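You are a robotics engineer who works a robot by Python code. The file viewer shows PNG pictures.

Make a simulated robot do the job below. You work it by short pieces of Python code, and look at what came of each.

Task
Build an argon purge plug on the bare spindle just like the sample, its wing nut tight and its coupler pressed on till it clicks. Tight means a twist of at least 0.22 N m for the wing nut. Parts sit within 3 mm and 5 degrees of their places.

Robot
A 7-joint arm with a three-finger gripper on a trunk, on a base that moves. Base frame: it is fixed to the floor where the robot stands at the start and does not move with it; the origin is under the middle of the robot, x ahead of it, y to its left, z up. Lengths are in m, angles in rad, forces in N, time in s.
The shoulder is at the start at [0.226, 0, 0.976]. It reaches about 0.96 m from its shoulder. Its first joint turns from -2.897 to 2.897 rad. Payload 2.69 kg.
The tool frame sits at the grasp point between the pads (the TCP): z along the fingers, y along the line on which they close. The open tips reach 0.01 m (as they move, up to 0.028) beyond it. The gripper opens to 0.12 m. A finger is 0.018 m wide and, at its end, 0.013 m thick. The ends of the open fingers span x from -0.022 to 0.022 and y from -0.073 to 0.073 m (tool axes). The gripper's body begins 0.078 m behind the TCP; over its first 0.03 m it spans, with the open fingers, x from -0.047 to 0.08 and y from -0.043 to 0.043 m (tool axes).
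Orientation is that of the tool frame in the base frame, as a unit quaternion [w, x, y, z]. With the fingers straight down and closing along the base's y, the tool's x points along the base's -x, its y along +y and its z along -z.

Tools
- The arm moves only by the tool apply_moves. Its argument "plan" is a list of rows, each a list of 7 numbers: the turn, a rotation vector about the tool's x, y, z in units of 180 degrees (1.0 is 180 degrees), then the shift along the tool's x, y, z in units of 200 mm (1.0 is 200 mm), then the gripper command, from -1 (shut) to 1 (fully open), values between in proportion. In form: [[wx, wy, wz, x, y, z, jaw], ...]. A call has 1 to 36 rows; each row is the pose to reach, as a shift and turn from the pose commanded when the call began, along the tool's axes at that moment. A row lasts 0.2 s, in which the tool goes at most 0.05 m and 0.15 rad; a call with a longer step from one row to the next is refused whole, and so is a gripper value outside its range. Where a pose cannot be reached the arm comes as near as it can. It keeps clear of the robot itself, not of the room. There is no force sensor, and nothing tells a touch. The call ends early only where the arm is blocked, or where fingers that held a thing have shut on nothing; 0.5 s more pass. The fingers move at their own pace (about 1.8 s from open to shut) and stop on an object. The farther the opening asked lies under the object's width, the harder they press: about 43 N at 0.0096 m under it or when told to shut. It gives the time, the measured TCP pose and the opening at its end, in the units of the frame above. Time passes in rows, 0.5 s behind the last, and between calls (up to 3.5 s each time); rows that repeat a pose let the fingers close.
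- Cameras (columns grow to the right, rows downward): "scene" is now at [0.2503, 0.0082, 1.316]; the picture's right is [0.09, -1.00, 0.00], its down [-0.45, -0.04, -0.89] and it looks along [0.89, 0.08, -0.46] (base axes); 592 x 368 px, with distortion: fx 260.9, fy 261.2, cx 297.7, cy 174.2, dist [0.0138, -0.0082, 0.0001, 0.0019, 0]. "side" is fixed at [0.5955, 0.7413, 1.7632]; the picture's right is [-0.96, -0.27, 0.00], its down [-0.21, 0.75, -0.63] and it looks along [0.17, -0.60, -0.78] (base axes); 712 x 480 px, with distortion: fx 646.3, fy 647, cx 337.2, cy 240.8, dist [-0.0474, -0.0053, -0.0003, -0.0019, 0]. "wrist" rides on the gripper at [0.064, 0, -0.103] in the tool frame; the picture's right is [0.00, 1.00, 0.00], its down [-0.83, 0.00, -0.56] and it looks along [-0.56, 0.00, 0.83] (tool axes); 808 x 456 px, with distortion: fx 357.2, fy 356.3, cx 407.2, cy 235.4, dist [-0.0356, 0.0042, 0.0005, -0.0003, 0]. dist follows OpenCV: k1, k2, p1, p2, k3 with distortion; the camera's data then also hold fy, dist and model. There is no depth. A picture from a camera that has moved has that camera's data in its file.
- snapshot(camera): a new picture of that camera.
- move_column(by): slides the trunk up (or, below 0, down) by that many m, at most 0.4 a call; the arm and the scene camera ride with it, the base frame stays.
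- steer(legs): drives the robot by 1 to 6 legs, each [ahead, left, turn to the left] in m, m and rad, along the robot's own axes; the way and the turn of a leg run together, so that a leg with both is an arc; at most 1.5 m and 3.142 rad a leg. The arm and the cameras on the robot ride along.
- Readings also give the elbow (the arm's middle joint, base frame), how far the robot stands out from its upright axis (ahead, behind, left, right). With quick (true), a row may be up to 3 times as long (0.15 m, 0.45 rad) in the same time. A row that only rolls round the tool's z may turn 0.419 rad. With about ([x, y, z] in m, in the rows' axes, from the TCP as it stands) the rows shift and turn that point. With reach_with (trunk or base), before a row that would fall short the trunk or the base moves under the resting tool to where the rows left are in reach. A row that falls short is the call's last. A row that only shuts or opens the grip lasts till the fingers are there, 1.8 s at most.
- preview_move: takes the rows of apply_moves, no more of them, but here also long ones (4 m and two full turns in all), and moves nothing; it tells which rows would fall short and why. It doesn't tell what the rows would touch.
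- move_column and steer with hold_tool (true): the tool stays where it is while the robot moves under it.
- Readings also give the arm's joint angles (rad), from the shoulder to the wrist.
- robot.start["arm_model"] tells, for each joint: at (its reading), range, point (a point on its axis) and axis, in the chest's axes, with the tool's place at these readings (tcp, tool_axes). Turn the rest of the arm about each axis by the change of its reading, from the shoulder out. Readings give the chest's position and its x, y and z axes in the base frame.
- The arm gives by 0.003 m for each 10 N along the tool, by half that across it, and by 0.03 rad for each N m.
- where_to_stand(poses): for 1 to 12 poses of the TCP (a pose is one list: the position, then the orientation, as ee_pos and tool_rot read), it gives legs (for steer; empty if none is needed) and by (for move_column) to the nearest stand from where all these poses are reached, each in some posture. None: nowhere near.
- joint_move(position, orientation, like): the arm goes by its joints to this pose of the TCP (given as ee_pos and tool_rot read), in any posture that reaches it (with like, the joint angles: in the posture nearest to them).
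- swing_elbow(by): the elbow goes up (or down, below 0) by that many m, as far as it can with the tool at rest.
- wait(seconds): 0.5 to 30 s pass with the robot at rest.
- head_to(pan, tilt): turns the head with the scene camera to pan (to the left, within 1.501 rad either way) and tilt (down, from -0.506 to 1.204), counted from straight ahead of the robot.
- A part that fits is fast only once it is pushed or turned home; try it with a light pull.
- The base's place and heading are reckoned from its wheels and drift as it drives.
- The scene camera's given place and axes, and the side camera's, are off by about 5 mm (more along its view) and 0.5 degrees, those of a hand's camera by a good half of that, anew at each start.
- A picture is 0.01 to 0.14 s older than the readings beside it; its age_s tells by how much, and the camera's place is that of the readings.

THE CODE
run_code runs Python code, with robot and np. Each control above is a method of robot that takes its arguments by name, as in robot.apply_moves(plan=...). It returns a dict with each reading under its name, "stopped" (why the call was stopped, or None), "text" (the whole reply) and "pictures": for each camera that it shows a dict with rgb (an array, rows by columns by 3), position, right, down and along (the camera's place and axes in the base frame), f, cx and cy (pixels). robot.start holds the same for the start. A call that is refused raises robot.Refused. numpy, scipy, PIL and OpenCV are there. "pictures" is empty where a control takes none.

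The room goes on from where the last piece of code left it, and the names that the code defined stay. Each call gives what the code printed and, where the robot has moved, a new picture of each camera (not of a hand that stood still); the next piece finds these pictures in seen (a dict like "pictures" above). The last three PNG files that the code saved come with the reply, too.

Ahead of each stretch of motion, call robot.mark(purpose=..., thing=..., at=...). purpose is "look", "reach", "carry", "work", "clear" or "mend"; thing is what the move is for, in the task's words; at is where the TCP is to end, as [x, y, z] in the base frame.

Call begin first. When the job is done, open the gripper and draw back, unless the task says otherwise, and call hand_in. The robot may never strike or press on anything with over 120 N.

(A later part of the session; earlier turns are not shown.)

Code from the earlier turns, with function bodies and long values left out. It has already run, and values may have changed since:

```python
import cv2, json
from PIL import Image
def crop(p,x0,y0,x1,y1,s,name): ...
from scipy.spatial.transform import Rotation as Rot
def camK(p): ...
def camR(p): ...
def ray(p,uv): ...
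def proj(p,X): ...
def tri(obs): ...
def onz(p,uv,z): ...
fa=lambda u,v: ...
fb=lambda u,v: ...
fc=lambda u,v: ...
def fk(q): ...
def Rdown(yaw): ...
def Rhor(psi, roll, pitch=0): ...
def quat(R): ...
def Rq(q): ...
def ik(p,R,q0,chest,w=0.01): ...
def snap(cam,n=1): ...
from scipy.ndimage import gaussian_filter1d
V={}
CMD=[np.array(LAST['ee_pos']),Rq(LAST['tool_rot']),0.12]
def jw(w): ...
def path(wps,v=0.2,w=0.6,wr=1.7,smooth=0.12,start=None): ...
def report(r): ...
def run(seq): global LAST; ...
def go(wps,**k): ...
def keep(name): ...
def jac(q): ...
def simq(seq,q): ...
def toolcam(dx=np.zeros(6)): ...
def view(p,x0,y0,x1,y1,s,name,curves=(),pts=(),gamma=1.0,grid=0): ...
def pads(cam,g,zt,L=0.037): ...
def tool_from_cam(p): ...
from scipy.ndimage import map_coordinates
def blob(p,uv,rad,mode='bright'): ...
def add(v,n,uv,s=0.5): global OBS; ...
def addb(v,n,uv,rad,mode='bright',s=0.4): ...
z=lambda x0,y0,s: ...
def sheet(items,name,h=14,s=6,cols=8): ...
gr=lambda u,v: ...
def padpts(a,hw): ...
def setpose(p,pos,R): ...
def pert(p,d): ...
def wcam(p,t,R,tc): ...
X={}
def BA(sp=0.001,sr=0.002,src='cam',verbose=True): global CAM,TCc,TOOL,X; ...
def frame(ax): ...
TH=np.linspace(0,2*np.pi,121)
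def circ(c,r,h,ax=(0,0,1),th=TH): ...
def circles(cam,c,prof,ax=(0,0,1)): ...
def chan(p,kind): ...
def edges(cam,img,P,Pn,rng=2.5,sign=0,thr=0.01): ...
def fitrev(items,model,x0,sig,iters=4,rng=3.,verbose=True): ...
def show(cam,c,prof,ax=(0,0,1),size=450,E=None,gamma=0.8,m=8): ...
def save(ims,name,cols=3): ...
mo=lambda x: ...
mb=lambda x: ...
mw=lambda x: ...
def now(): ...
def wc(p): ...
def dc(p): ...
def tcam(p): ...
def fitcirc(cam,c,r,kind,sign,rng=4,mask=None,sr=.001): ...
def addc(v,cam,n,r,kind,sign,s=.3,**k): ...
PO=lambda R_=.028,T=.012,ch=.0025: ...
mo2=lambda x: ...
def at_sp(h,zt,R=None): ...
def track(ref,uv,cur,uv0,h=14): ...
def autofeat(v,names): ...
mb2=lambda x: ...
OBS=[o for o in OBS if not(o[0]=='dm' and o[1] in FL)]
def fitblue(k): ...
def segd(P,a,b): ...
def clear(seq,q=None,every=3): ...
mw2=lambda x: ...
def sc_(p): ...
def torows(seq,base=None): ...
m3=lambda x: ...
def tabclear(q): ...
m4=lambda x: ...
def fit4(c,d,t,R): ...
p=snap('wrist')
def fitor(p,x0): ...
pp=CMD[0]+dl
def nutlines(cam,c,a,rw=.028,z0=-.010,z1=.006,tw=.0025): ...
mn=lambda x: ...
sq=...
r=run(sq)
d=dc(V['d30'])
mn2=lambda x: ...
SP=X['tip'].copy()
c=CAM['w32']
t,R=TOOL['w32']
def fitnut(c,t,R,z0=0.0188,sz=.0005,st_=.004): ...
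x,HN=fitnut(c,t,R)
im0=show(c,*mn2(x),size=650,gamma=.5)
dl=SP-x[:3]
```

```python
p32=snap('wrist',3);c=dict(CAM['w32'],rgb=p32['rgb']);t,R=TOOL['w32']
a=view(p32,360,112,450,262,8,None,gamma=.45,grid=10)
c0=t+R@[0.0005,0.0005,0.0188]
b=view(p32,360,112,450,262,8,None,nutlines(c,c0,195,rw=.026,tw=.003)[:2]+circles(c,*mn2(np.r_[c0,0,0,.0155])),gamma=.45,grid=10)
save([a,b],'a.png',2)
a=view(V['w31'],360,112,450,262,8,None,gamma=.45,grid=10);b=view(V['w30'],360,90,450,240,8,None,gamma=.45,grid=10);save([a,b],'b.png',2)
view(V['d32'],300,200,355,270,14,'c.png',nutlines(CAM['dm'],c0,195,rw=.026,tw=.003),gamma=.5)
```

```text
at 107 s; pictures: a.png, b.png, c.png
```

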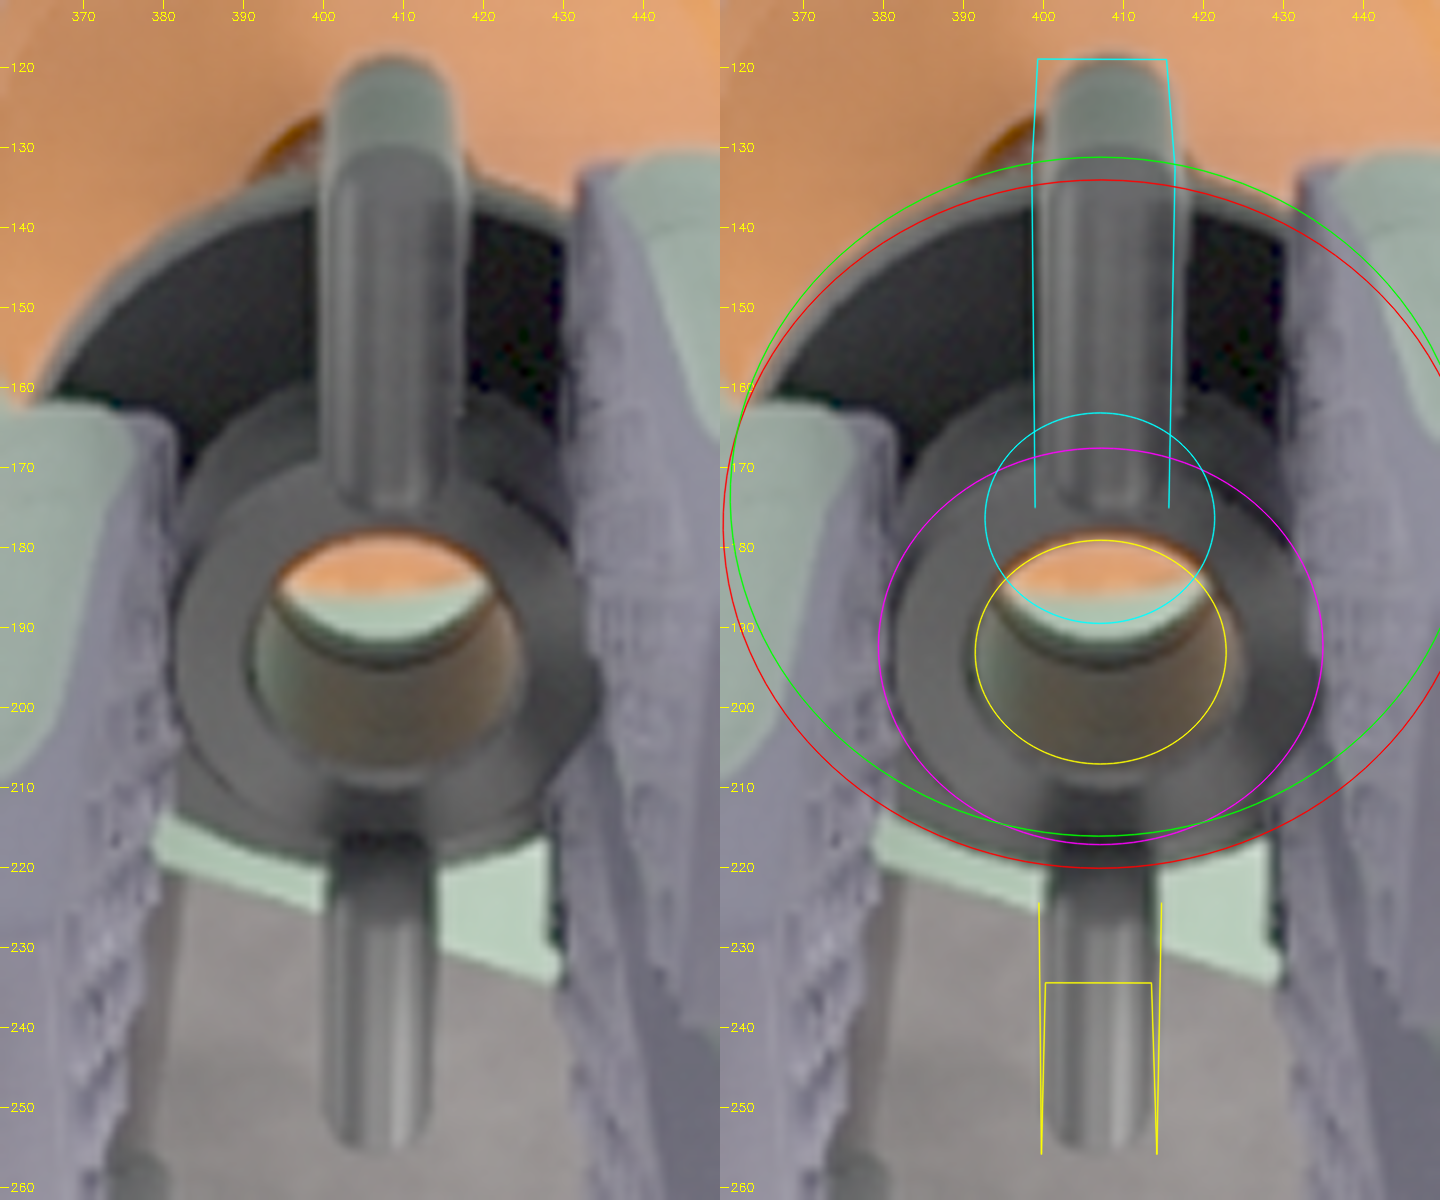

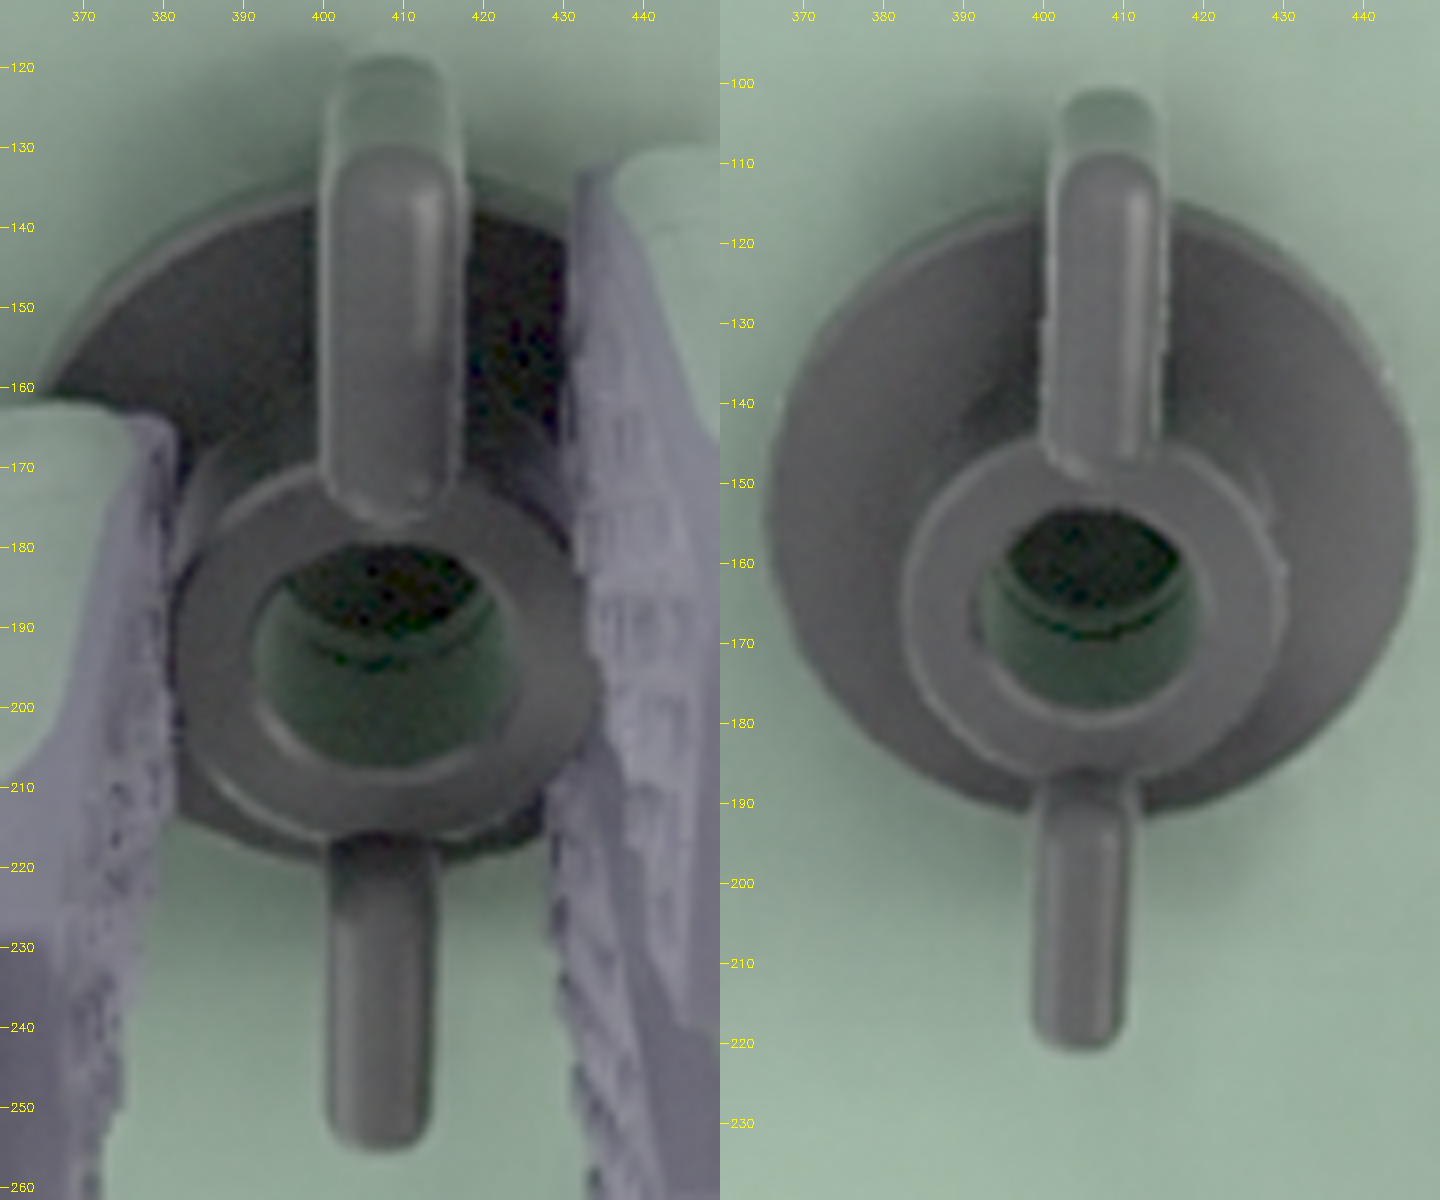

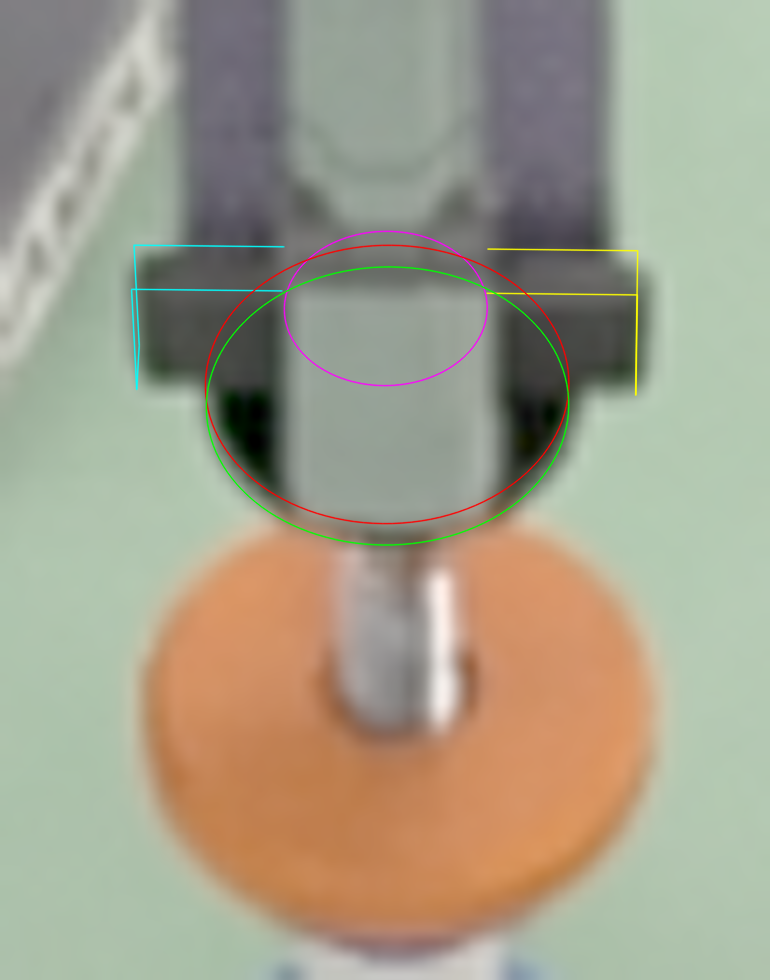

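```python
HN=np.array([0.0003,0.0007,0.0188]);t,R=TOOL['w32'];dl=SP-(t+R@HN);print(dl)
pp=CMD[0]+dl
r=go([dict(p=[*pp[:2],1.068],v=0.02),dict(p=[*pp[:2],1.049],v=0.022),dict(p=[*pp[:2],1.0425],v=0.012)],smooth=0.08)
t,R=now();print(r['text'].split('\n')[6])
def tipz(p,z0,show_=None):
    # height of TCP from the spindle tip's flat seen in the wrist picture (tool frame)
    c=tcam(p);best=None;Y=cv2.GaussianBlur(np.asarray(p['rgb'],np.float32),(0,0),0.7)
    for zz in np.arange(z0-.006,z0+.006,.0001):
        for y in np.arange(-.001,.0025,.0002):
            a=proj(c,circ([HN[0],y,zz-SP[2]],.0027,0,th=TH[:-1:4]));b=proj(c,circ([HN[0],y,zz-SP[2]],.0036,0,th=TH[:-1:4]))
            A=np.stack([map_coordinates(Y[...,k],a.T[::-1],order=1) for k in range(3)],1);B=np.stack([map_coordinates(Y[...,k],b.T[::-1],order=1) for k in range(3)],1)
            s=np.mean(np.sqrt(np.linalg.norm(A-B,axis=1)))-1.0*np.sqrt(np.linalg.norm(A.std(0)))
            if best is None or s>best[0]:best=(s,zz,y)
    s,zz,y=best
    im=view(p,365,150,450,260,6,None,[proj(c,circ([HN[0],y,zz-SP[2]],.0031,0))],gamma=.55,grid=10)
    return round(zz,4),round(y,4),im
p=snap('wrist');zz,y,im=tipz(p,t[2]);print(zz,y);save([im],'a.png',1)
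```

```text
[-0.0007  0.0005 -0.0231]
t 108.8 pos [0.7692, 0.1637, 1.0442] err mm [-1.3  1.6  1.7] rot err [ 0.0003 -0.002   0.0011] grip 0.0203 stopped None
   q [1.119, 1.878, -1.157, 1.742, 1.963, -1.902, -2.649] elbow [0.5044, -0.0432, 1.146] chest [0.2255, 0.2475, 1.0257]
cam tool [0.7702 0.1626 1.0439] vs cmd mm [-0.4  0.6  1.4] [-0.0001 -0.0042  0.0031]
joints allow a turn about the tool's z of: [1.571, -0.349]
1.043 0.0012
at 109 s; pictures: scene, wrist, side, a.png
```

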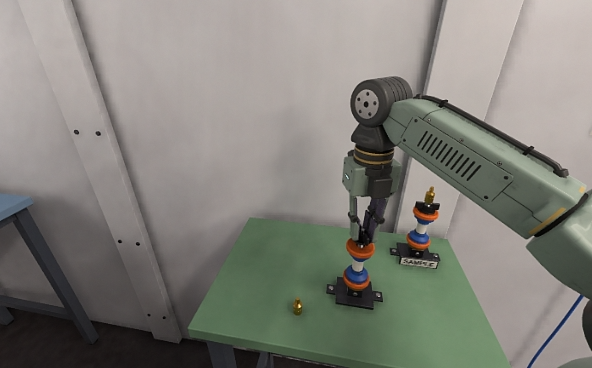

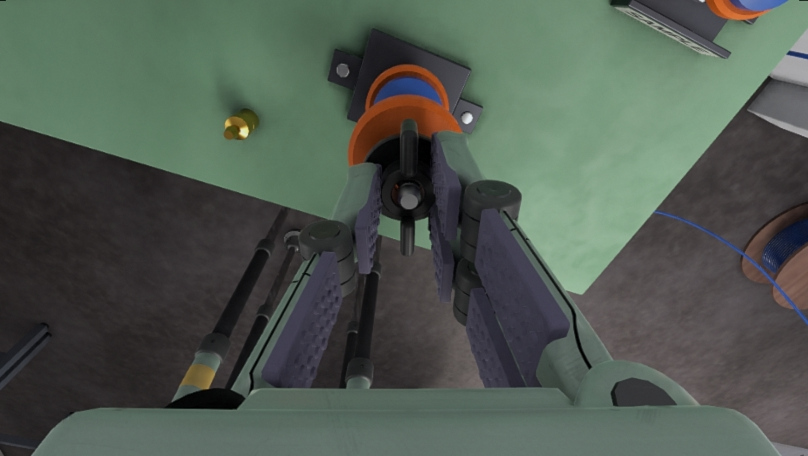

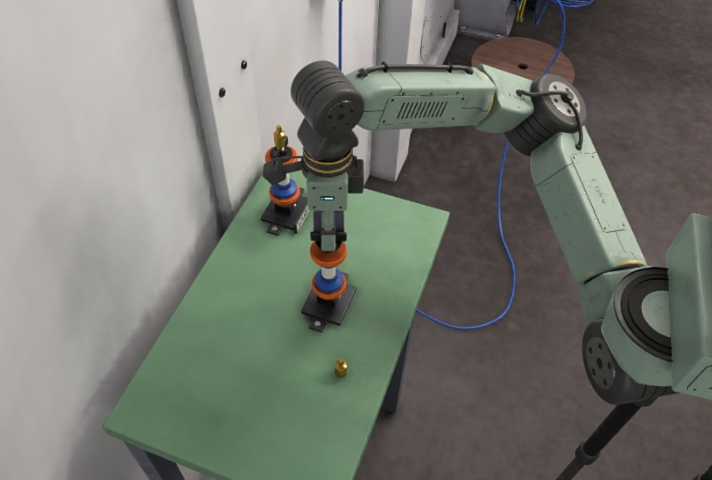

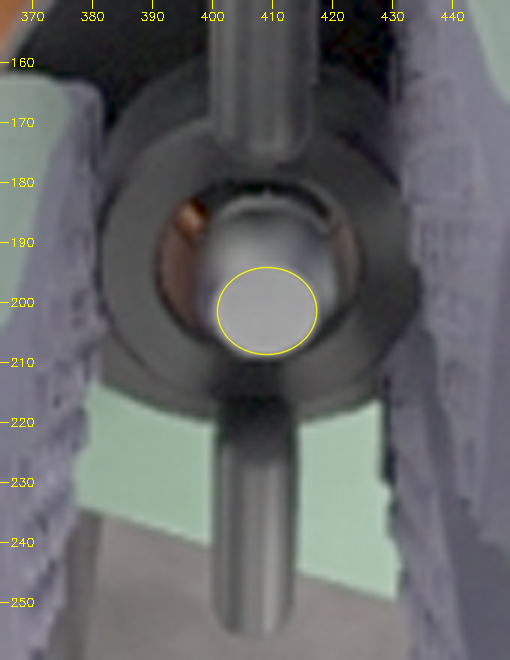

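```python
keep('33')
robot.mark(purpose='work',thing='wing nut',at=[0.771,0.161,1.026])
r=go([dict(p=CMD[0]+[0.0002,-0.0004,-0.004],v=0.012)],smooth=0.05)
t,R=now();print(r['text'].split('\n')[6])
p=snap('wrist');zz,y,im=tipz(p,t[2]);print(zz,y);save([im],'a.png',1)
```

```text
t 109.8 pos [0.7695, 0.1616, 1.0379] err mm [-1.2 -0.1 -0.6] rot err [ 0.0022 -0.0017  0.0011] grip 0.0203 stopped None
   q [1.122, 1.869, -1.161, 1.749, 1.957, -1.897, -2.649] elbow [0.5031, -0.0423, 1.1458] chest [0.2255, 0.2476, 1.0257]
cam tool [0.7708 0.1624 1.0394] vs cmd mm [0.1 0.8 0.9] [-0.0007 -0.0046  0.0049]
joints allow a turn about the tool's z of: [1.571, -0.349]
1.0388 0.0004
at 110 s; pictures: scene, wrist, side, a.png
```

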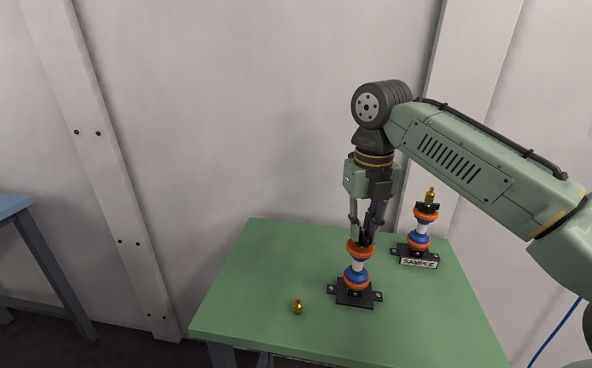

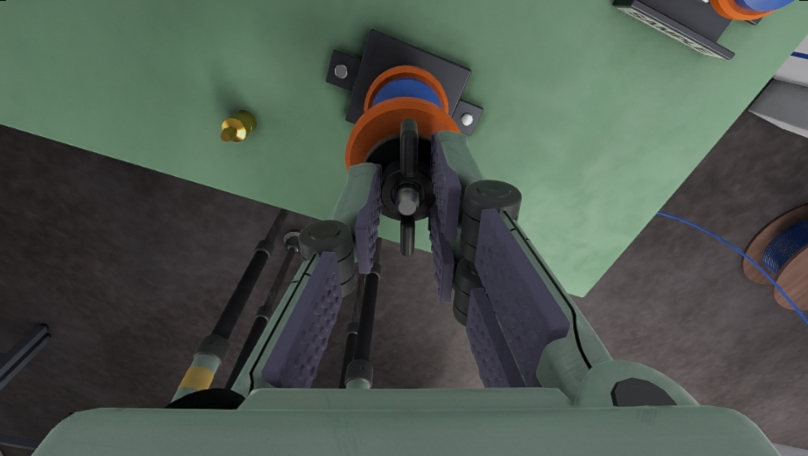

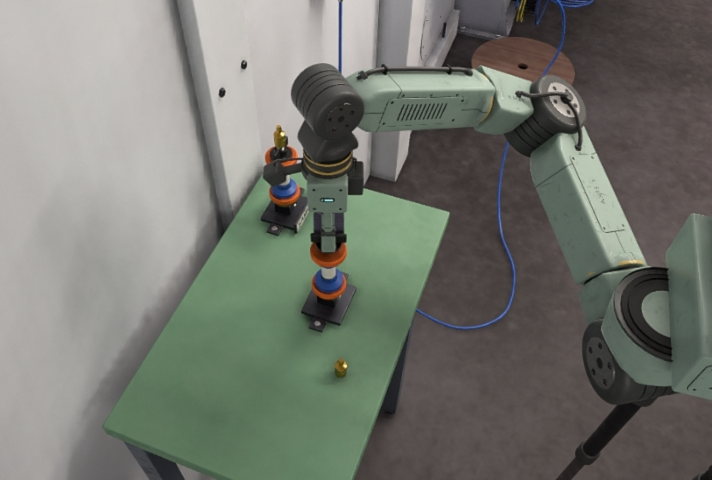

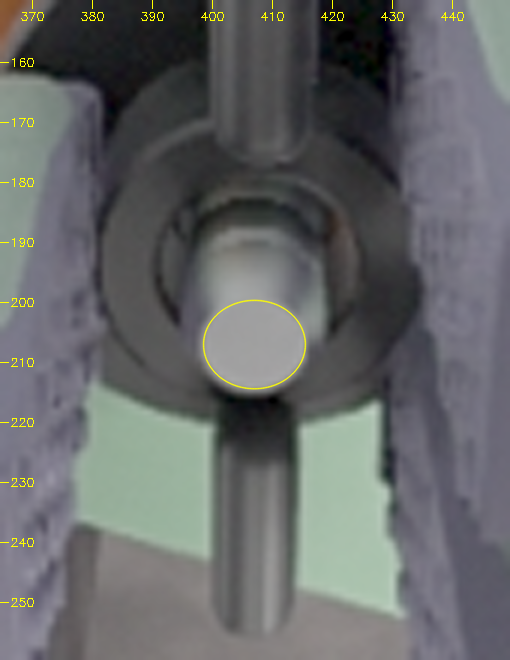

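```python
ims=[]
for zc in(1.032,1.027):
    r=go([dict(p=[*CMD[0][:2],zc],v=0.012)],smooth=0.05)
    t,R=now();print(r['text'].split('\n')[6])
    p=snap('wrist');zz,y,im=tipz(p,t[2]);print(zc,zz,y);ims.append(im)
    if zz-zc>0.0015:break
save(ims,'a.png',2)
```

```text
t 110.8 pos [0.7708, 0.1629, 1.0335] err mm [0.1 1.2 1.5] rot err [ 0.0025 -0.0037  0.0011] grip 0.0203 stopped None
   q [1.127, 1.873, -1.173, 1.758, 1.958, -1.881, -2.651] elbow [0.5008, -0.0467, 1.1458] chest [0.2253, 0.2476, 1.0253]
cam tool [0.7708 0.1629 1.0334] vs cmd mm [0.1 1.2 1.4] [ 0.0025 -0.0055  0.0044]
joints allow a turn about the tool's z of: [1.745, -0.349]
1.032 1.0331 0.0008
t 111.8 pos [0.7708, 0.1629, 1.0334] err mm [0.1 1.2 6.4] rot err [-0.0009 -0.0082 -0.0012] grip 0.0203 stopped None
   q [1.126, 1.869, -1.173, 1.759, 1.953, -1.881, -2.649] elbow [0.5014, -0.0447, 1.1478] chest [0.2249, 0.2482, 1.0261]
cam tool [0.7709 0.1622 1.0338] vs cmd mm [0.2 0.5 6.8] [ 0.0006 -0.0096  0.0028]
joints allow a turn about the tool's z of: [1.745, -0.349]
1.027 1.0331 0.0008
at 112 s; pictures: scene, wrist, side, a.png
```

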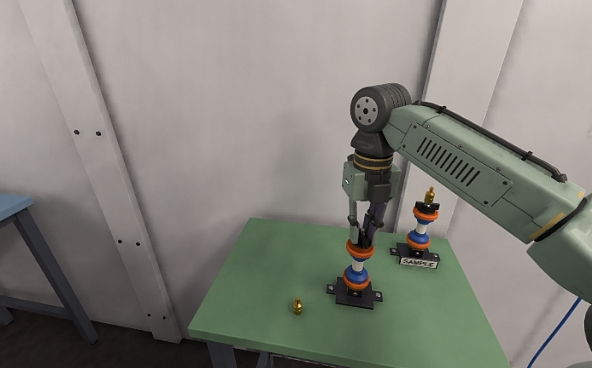

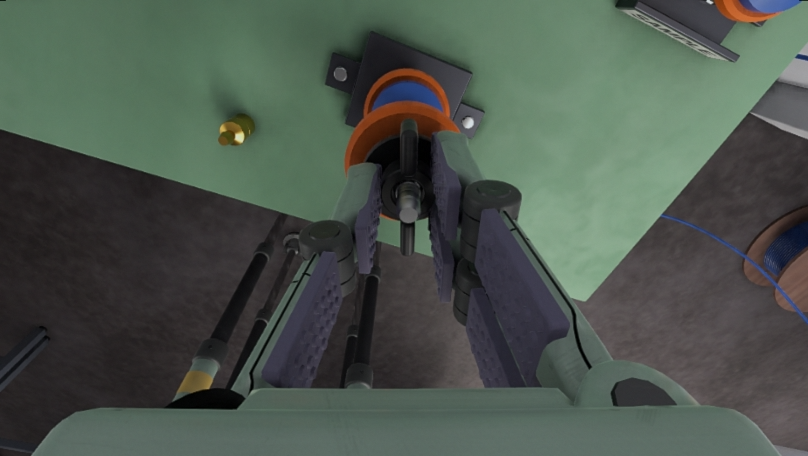

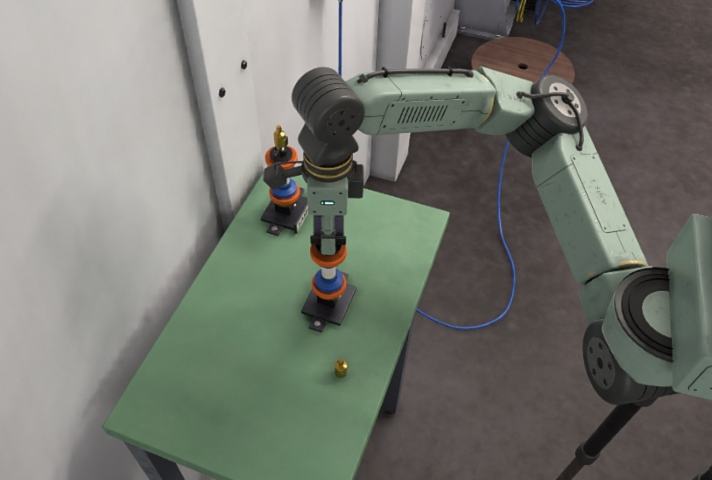

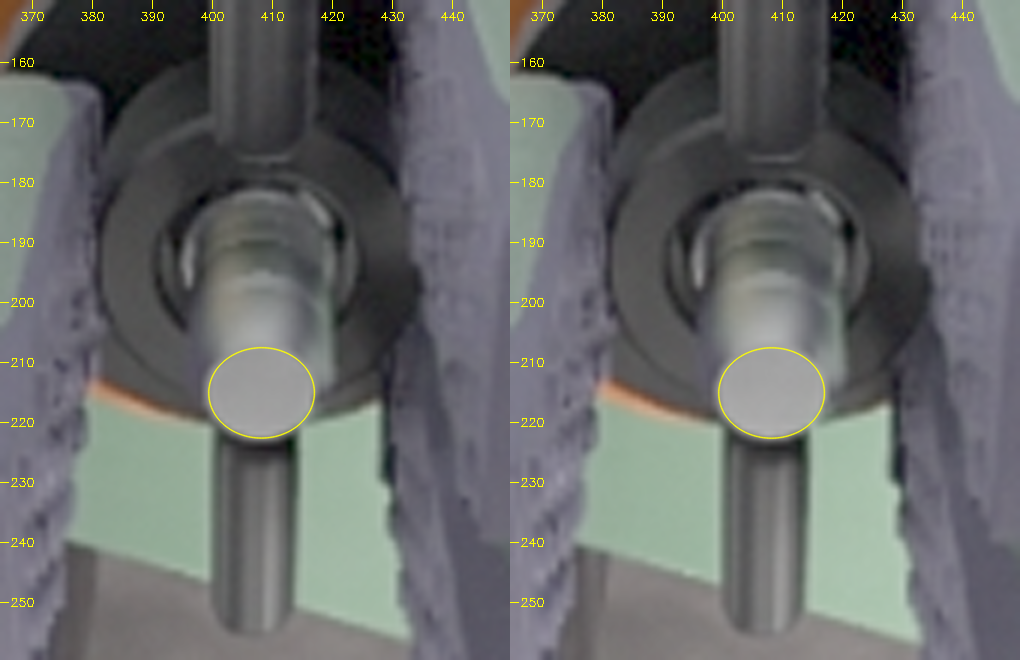

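```python
keep('34')
AXC=(CMD[0]+CMD[1]@HN)[:2];print(AXC,SP)
def pose_ax(yaw,zc,h=None):
    R=Rdown(yaw);o=R@(HN if h is None else h);return np.array([AXC[0]-o[0],AXC[1]-o[1],zc]),R
def turnseq(y0,y1,z0,z1,g,step=0.145,ramp=2):
    tot=abs(np.radians(y1-y0));n=int(np.ceil(tot/step))+ramp
    w=np.minimum(1,np.minimum(np.arange(1,n+1),np.arange(n,0,-1))/(ramp+1));s=np.cumsum(w)/w.sum()
    return [(*pose_ax(y0+(y1-y0)*a,z0+(z1-z0)*a),g) for a in s]
sq=turnseq(195,15,1.0305,1.0295,CMD[2]);pv=robot.preview_move(plan=torows(sq))['text'];print(len(sq),pv)
print(robot.preview_move(plan=torows(turnseq(195,-120,1.0305,1.0295,CMD[2],step=.4)))['text'])
if pv.startswith('every'):
    r=run(sq);YAW=15
    t,R=now();print(r['text'].split('\n')[6])
    p=snap('wrist');zz,y,im=tipz(p,t[2]);print(zz,y);save([im],'a.png',1)
```

```text
[0.7712 0.1611] [0.7711 0.1613 1.0304]
24 every row is in reach
every row is in reach
t 116.9 pos [0.771, 0.1622, 1.0332] err mm [-0.7  1.7  3.7] rot err [-0.0032 -0.0065  0.003 ] grip 0.0203 stopped None
   q [1.175, 1.995, -1.267, 1.758, 2.047, -1.761, 0.429] elbow [0.483, -0.0381, 1.1851] chest [0.2258, 0.2491, 1.0247]
cam tool [0.7704 0.1613 1.0328] vs cmd mm [-1.3  0.8  3.3] [-0.0017 -0.0022  0.0042]
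joints allow a turn about the tool's z of: [0.873, -3.491]
1.0318 0.0008
at 117 s; pictures: scene, wrist, side, a.png
```

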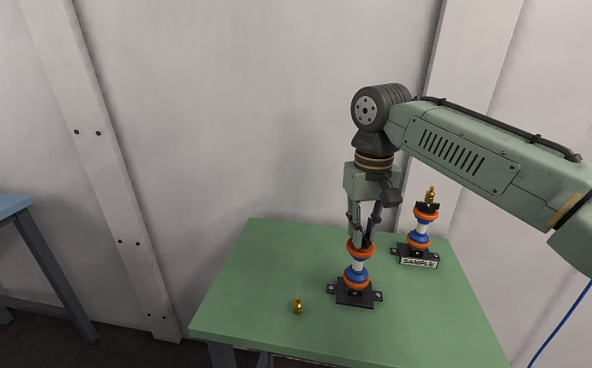

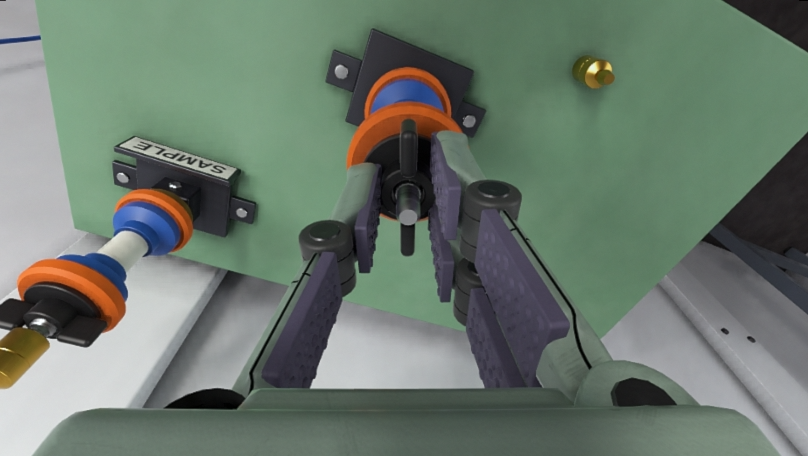

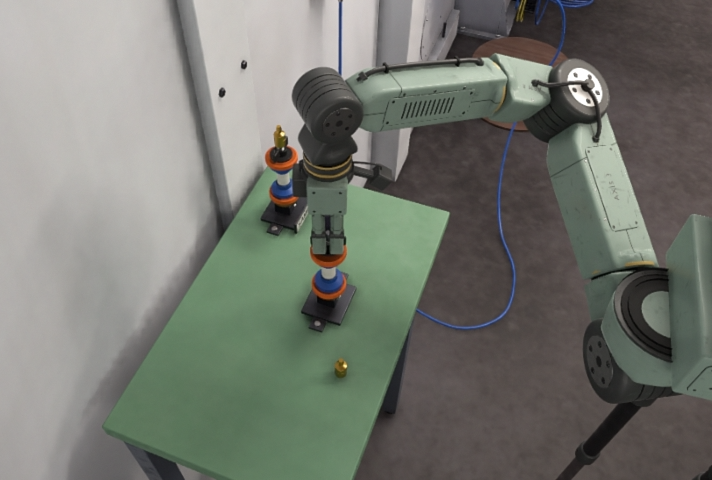

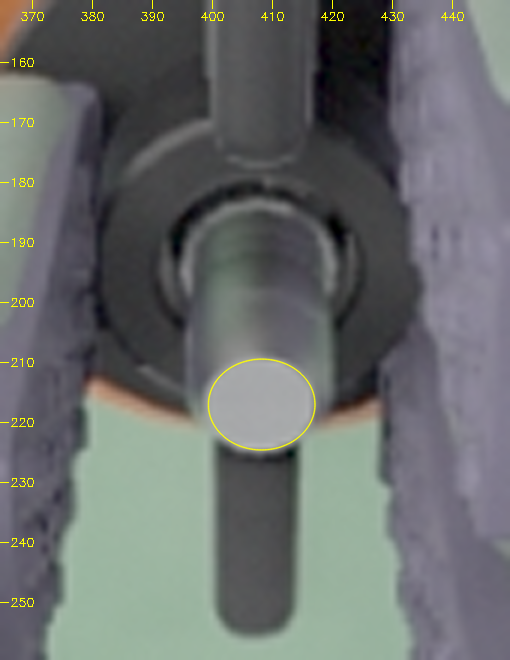

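```python
keep('35')
H0=np.zeros(3)
def rollseq(y0,y1,z0,z1,g,step=0.38,ramp=1,xy=None):
    tot=abs(np.radians(y1-y0));n=int(np.ceil(tot/step))+ramp
    w=np.minimum(1,np.minimum(np.arange(1,n+1),np.arange(n,0,-1))/(ramp+1));s=np.cumsum(w)/w.sum()
    return [(np.r_[AXC,z0+(z1-z0)*a],Rdown(y0+(y1-y0)*a),g) for a in s]
def back(zc):
    p,R=np.r_[AXC,zc],Rdown(15)
    sq=[(p,R,0.03),(p,R,0.064),(p,R,0.064)]+rollseq(15,195,zc,zc,0.064)
    return run(sq)
def stroke(zc,dz,step=0.3):
    p,R=np.r_[AXC,zc],Rdown(195)
    sq=[(p,R,0.0125)]+rollseq(195,15,zc,zc-dz,0.0125,step=step)
    return run(sq)
r=back(1.0318);pa=snap('wrist');print(tipz(pa,1.0318)[:2])
Image.fromarray(pa['rgb']).save('b.png')
```

```text
t 120.4 pos [0.7696, 0.1617, 1.0324] err mm [-1.6  0.6  0.6] rot err [ 0.0042 -0.0015  0.003 ] grip 0.064 stopped None
   q [1.117, 1.843, -1.155, 1.758, 1.937, -1.906, -2.646] elbow [0.5038, -0.047, 1.1329] chest [0.2256, 0.2484, 1.0261]
(np.float64(1.0313), np.float64(-0.0002))
at 120 s; pictures: scene, wrist, side, b.png
```

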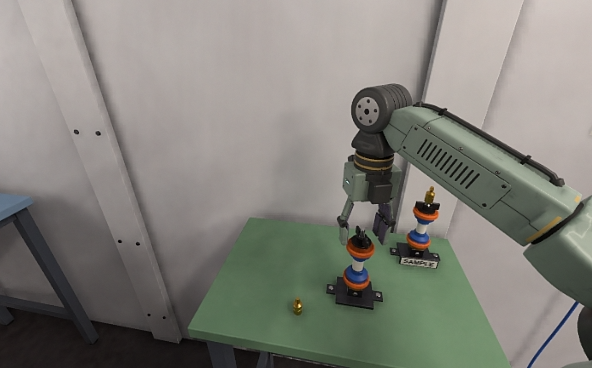

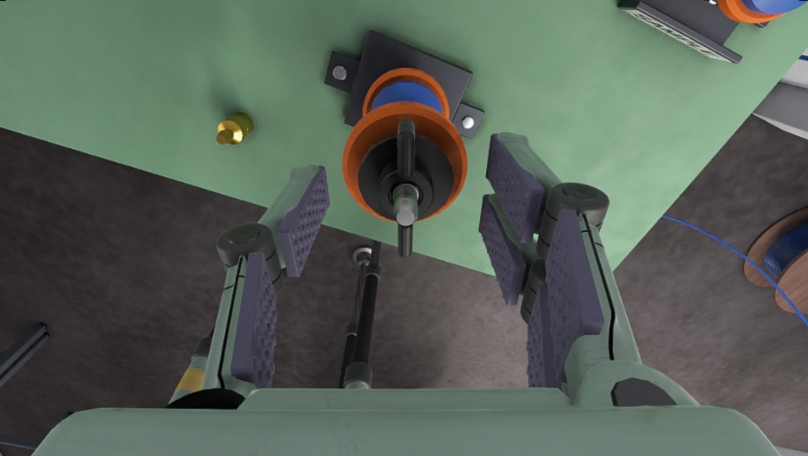

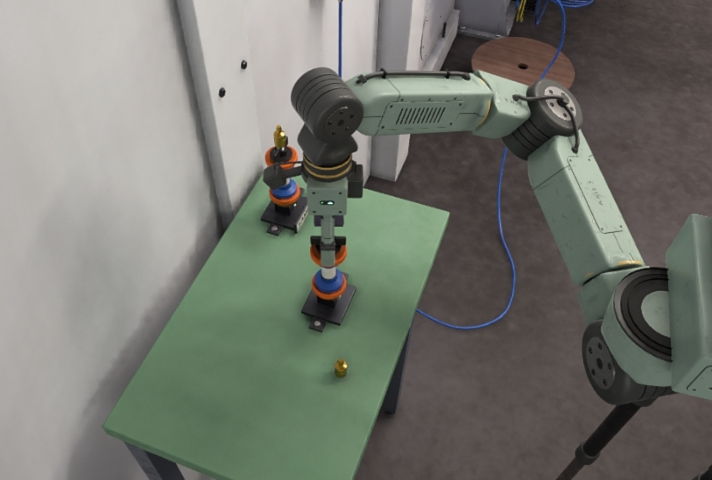

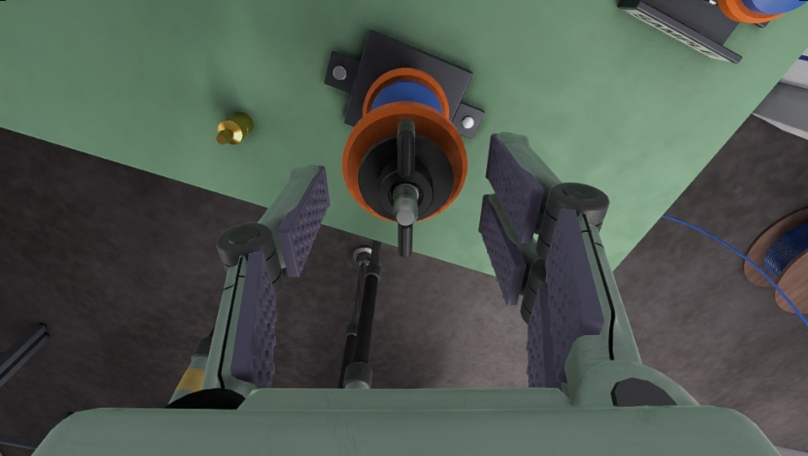

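```python
ims=[]
def look(zg):
    p=snap('wrist');zz,y,im=tipz(p,zg);t,R=tool_from_cam(p)
    print('tipz',zz,y,'cam z',t[2].round(4),'rot err',Rot.from_matrix(R@CMD[1].T).as_rotvec())
    ims.append(view(p,360,105,455,265,5,None,[proj(tcam(p),circ([HN[0],y,zz-SP[2]],.0031,0))],gamma=.55,grid=10));return zz
ims.append(view(V['w35'],360,105,455,265,5,None,gamma=.55,grid=10))
r=stroke(1.0318,0.0015);z1=look(1.0303)
if not r['stopped'] and abs(z1-1.0303)<0.0015:
    r=back(1.0305)
    r=stroke(1.0305,0.0015);z2=look(1.029)
save(ims,'a.png')
```

```text
t 124.2 pos [0.7717, 0.1606, 1.0312] err mm [ 0.5 -0.5  0.9] rot err [-0.0012 -0.0062 -0.0012] grip 0.0205 stopped None
   q [1.182, 1.997, -1.272, 1.763, 2.051, -1.751, 0.431] elbow [0.4801, -0.0397, 1.1848] chest [0.2258, 0.2483, 1.0265]
tipz 1.0304 0.0008 cam z 1.0309 rot err [-0.0005 -0.0045  0.0034]
t 128.2 pos [0.7703, 0.1619, 1.0309] err mm [-0.9  0.8  0.4] rot err [ 0.0037  0.0025 -0.0032] grip 0.0643 stopped None
   q [1.124, 1.857, -1.173, 1.761, 1.95, -1.887, -2.646] elbow [0.5041, -0.0452, 1.1412] chest [0.2252, 0.2474, 1.0269]
t 132.2 pos [0.7715, 0.1622, 1.0294] err mm [0.3 1.1 0.4] rot err [-0.0017 -0.0022 -0.0071] grip 0.0204 stopped None
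   q [1.173, 1.983, -1.264, 1.759, 2.039, -1.766, 0.443] elbow [0.482, -0.039, 1.181] chest [0.2255, 0.2491, 1.0248]
tipz 1.0295 0.0008 cam z 1.0294 rot err [-0.0018 -0.002  -0.0025]
at 132 s; pictures: scene, wrist, side, a.png
```

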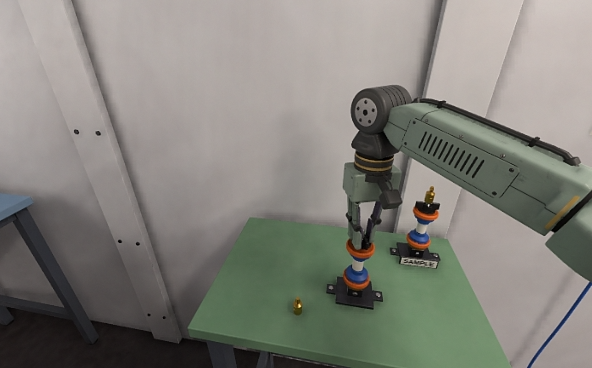

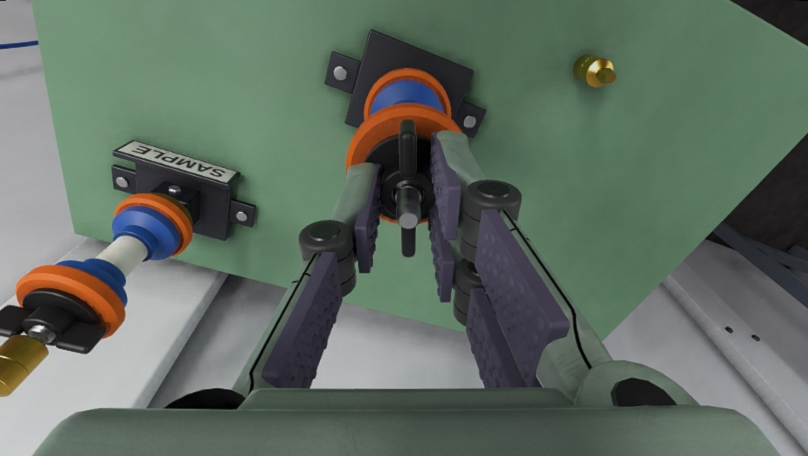

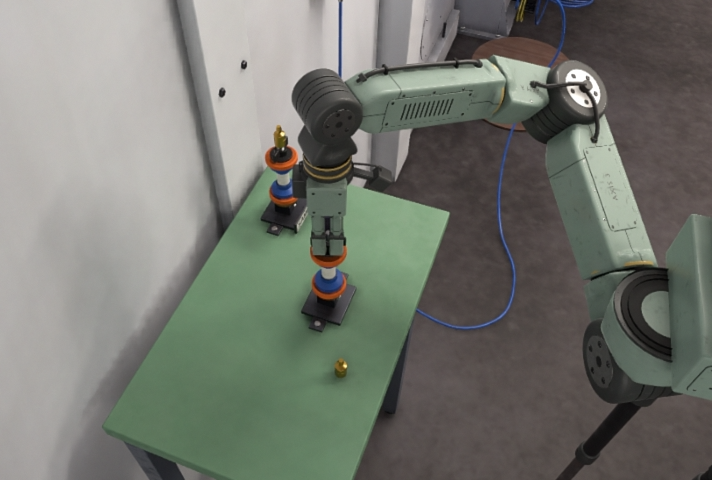

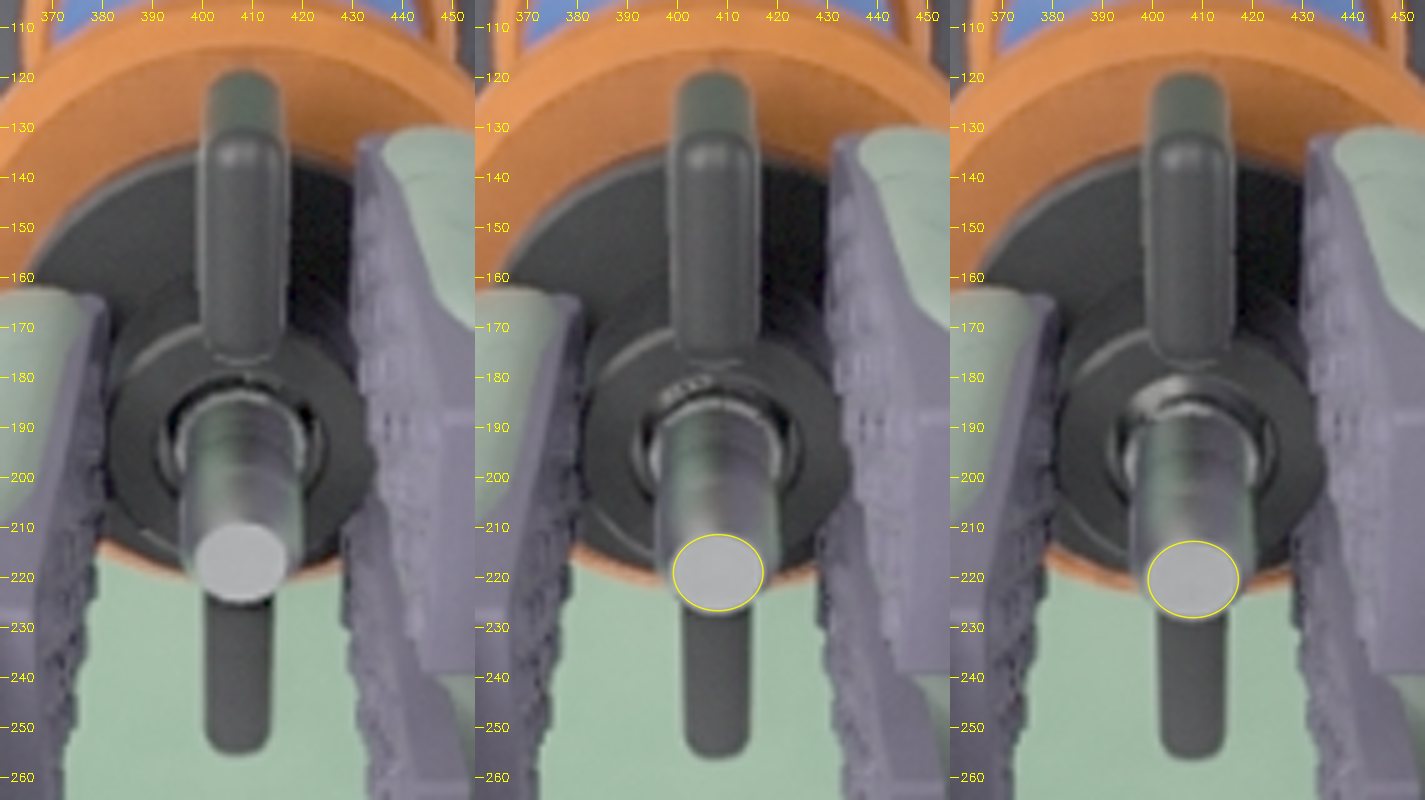

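```python
def wing(p):
    # wing angle (deg, + = nut lags anticlockwise) and nut height in the tool, from the two wing ends
    Y=cv2.GaussianBlur(chan(p,'lum').astype(np.float32),(0,0),0.7);c=tcam(p);best=None
    for a in np.arange(-8,32,0.25):
        u=np.array([np.cos(np.radians(a)),-np.sin(np.radians(a)),0]);n=np.array([-u[1],u[0],0]);c0=HN+[0,0,-0.005]
        rr=np.linspace(-.023,-.014,10)[:,None];f=lambda P:map_coordinates(Y,proj(c,P).T[::-1],order=1).mean()
        s=sum(f(c0+rr*u+k*n*.0036)-f(c0+rr*u+k*n*.0024) for k in(1,-1))
        if best is None or s>best[0]:best=(s,a,u)
    s,a,u=best;rr=np.arange(-.031,-.021,.0001);uv=proj(c,c0+rr[:,None]*u);v=map_coordinates(Y,uv.T[::-1],order=1);i=np.argmin(gaussian_filter1d(v,5,order=1))
    return a,round(uv[i][1],1)
print(wing(V['w35']),wing(seen['wrist']))
ims=[]
def look(zg):
    p=snap('wrist');zz,y,im=tipz(p,zg);t,R=tool_from_cam(p);a,v=wing(p);er=Rot.from_matrix(R@CMD[1].T).as_rotvec()
    print('>> tipz',zz,y,'cam z',t[2].round(4),'rot err',er,'wing',a,v)
    ims.append(view(p,360,105,455,265,5,None,[proj(tcam(p),circ([HN[0],y,zz-SP[2]],.0031,0))],gamma=.55,grid=10));return zz,a,er[2]
ZC=1.0296
for i in range(3):
    r=back(ZC)
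    if r['stopped']:break
    r=stroke(ZC,0.001);ZC-=0.0009
    zz,a,e=look(ZC)
    if r['stopped'] or a>5 or e>0.015:break
save(ims,'a.png')
```

```text
(np.float64(-0.75), np.float64(255.5)) (np.float64(0.5), np.float64(256.5))
t 136.1 pos [0.7698, 0.1617, 1.0295] err mm [-1.4  0.6 -0.1] rot err [ 0.0045 -0.0034  0.003 ] grip 0.0635 stopped None
   q [1.126, 1.859, -1.175, 1.763, 1.948, -1.881, -2.653] elbow [0.4985, -0.048, 1.1375] chest [0.2258, 0.249, 1.0253]
t 140.0 pos [0.7695, 0.1612, 1.0295] err mm [-1.7  0.1  0.9] rot err [-0.0015 -0.0042 -0.0111] grip 0.0204 stopped None
   q [1.176, 1.99, -1.271, 1.765, 2.044, -1.758, 0.445] elbow [0.482, -0.0397, 1.182] chest [0.2256, 0.2489, 1.0249]
>> tipz 1.0282 0.0006 cam z 1.0299 rot err [-0.002  -0.0029 -0.0062] wing -0.75 257.0
t 143.8 pos [0.7704, 0.1615, 1.0289] err mm [-0.8  0.4  0.2] rot err [ 0.0062 -0.0012 -0.0052] grip 0.0637 stopped None
   q [1.121, 1.841, -1.162, 1.763, 1.936, -1.895, -2.641] elbow [0.5039, -0.0479, 1.1323] chest [0.2261, 0.2477, 1.0247]
t 147.6 pos [0.7704, 0.1611, 1.0287] err mm [-0.8  0.   1. ] rot err [-0.004  -0.0005 -0.0009] grip 0.0203 stopped None
   q [1.183, 2.016, -1.293, 1.763, 2.066, -1.733, 0.421] elbow [0.475, -0.0345, 1.1887] chest [0.2259, 0.2475, 1.0244]
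>> tipz 1.0275 0.0008 cam z 1.0284 rot err [-0.0022  0.0013  0.0034] wing -2.25 257.0
t 151.4 pos [0.771, 0.1618, 1.0282] err mm [-0.2  0.7  0.4] rot err [0.002  0.0003 0.0011] grip 0.0636 stopped None
   q [1.133, 1.873, -1.189, 1.768, 1.958, -1.866, -2.655] elbow [0.4965, -0.047, 1.1477] chest [0.2262, 0.2476, 1.0246]
t 155.3 pos [0.7705, 0.1625, 1.0282] err mm [-0.7  1.4  1.4] rot err [ 0.      0.     -0.0071] grip 0.0205 stopped None
   q [1.18, 1.998, -1.281, 1.766, 2.053, -1.747, 0.433] elbow [0.4798, -0.0368, 1.1817] chest [0.2259, 0.2476, 1.0243]
>> tipz 1.0259 0.0006 cam z 1.028 rot err [-0.0009  0.0021  0.0026] wing -2.75 257.7
at 155 s; pictures: scene, wrist, side, a.png
```

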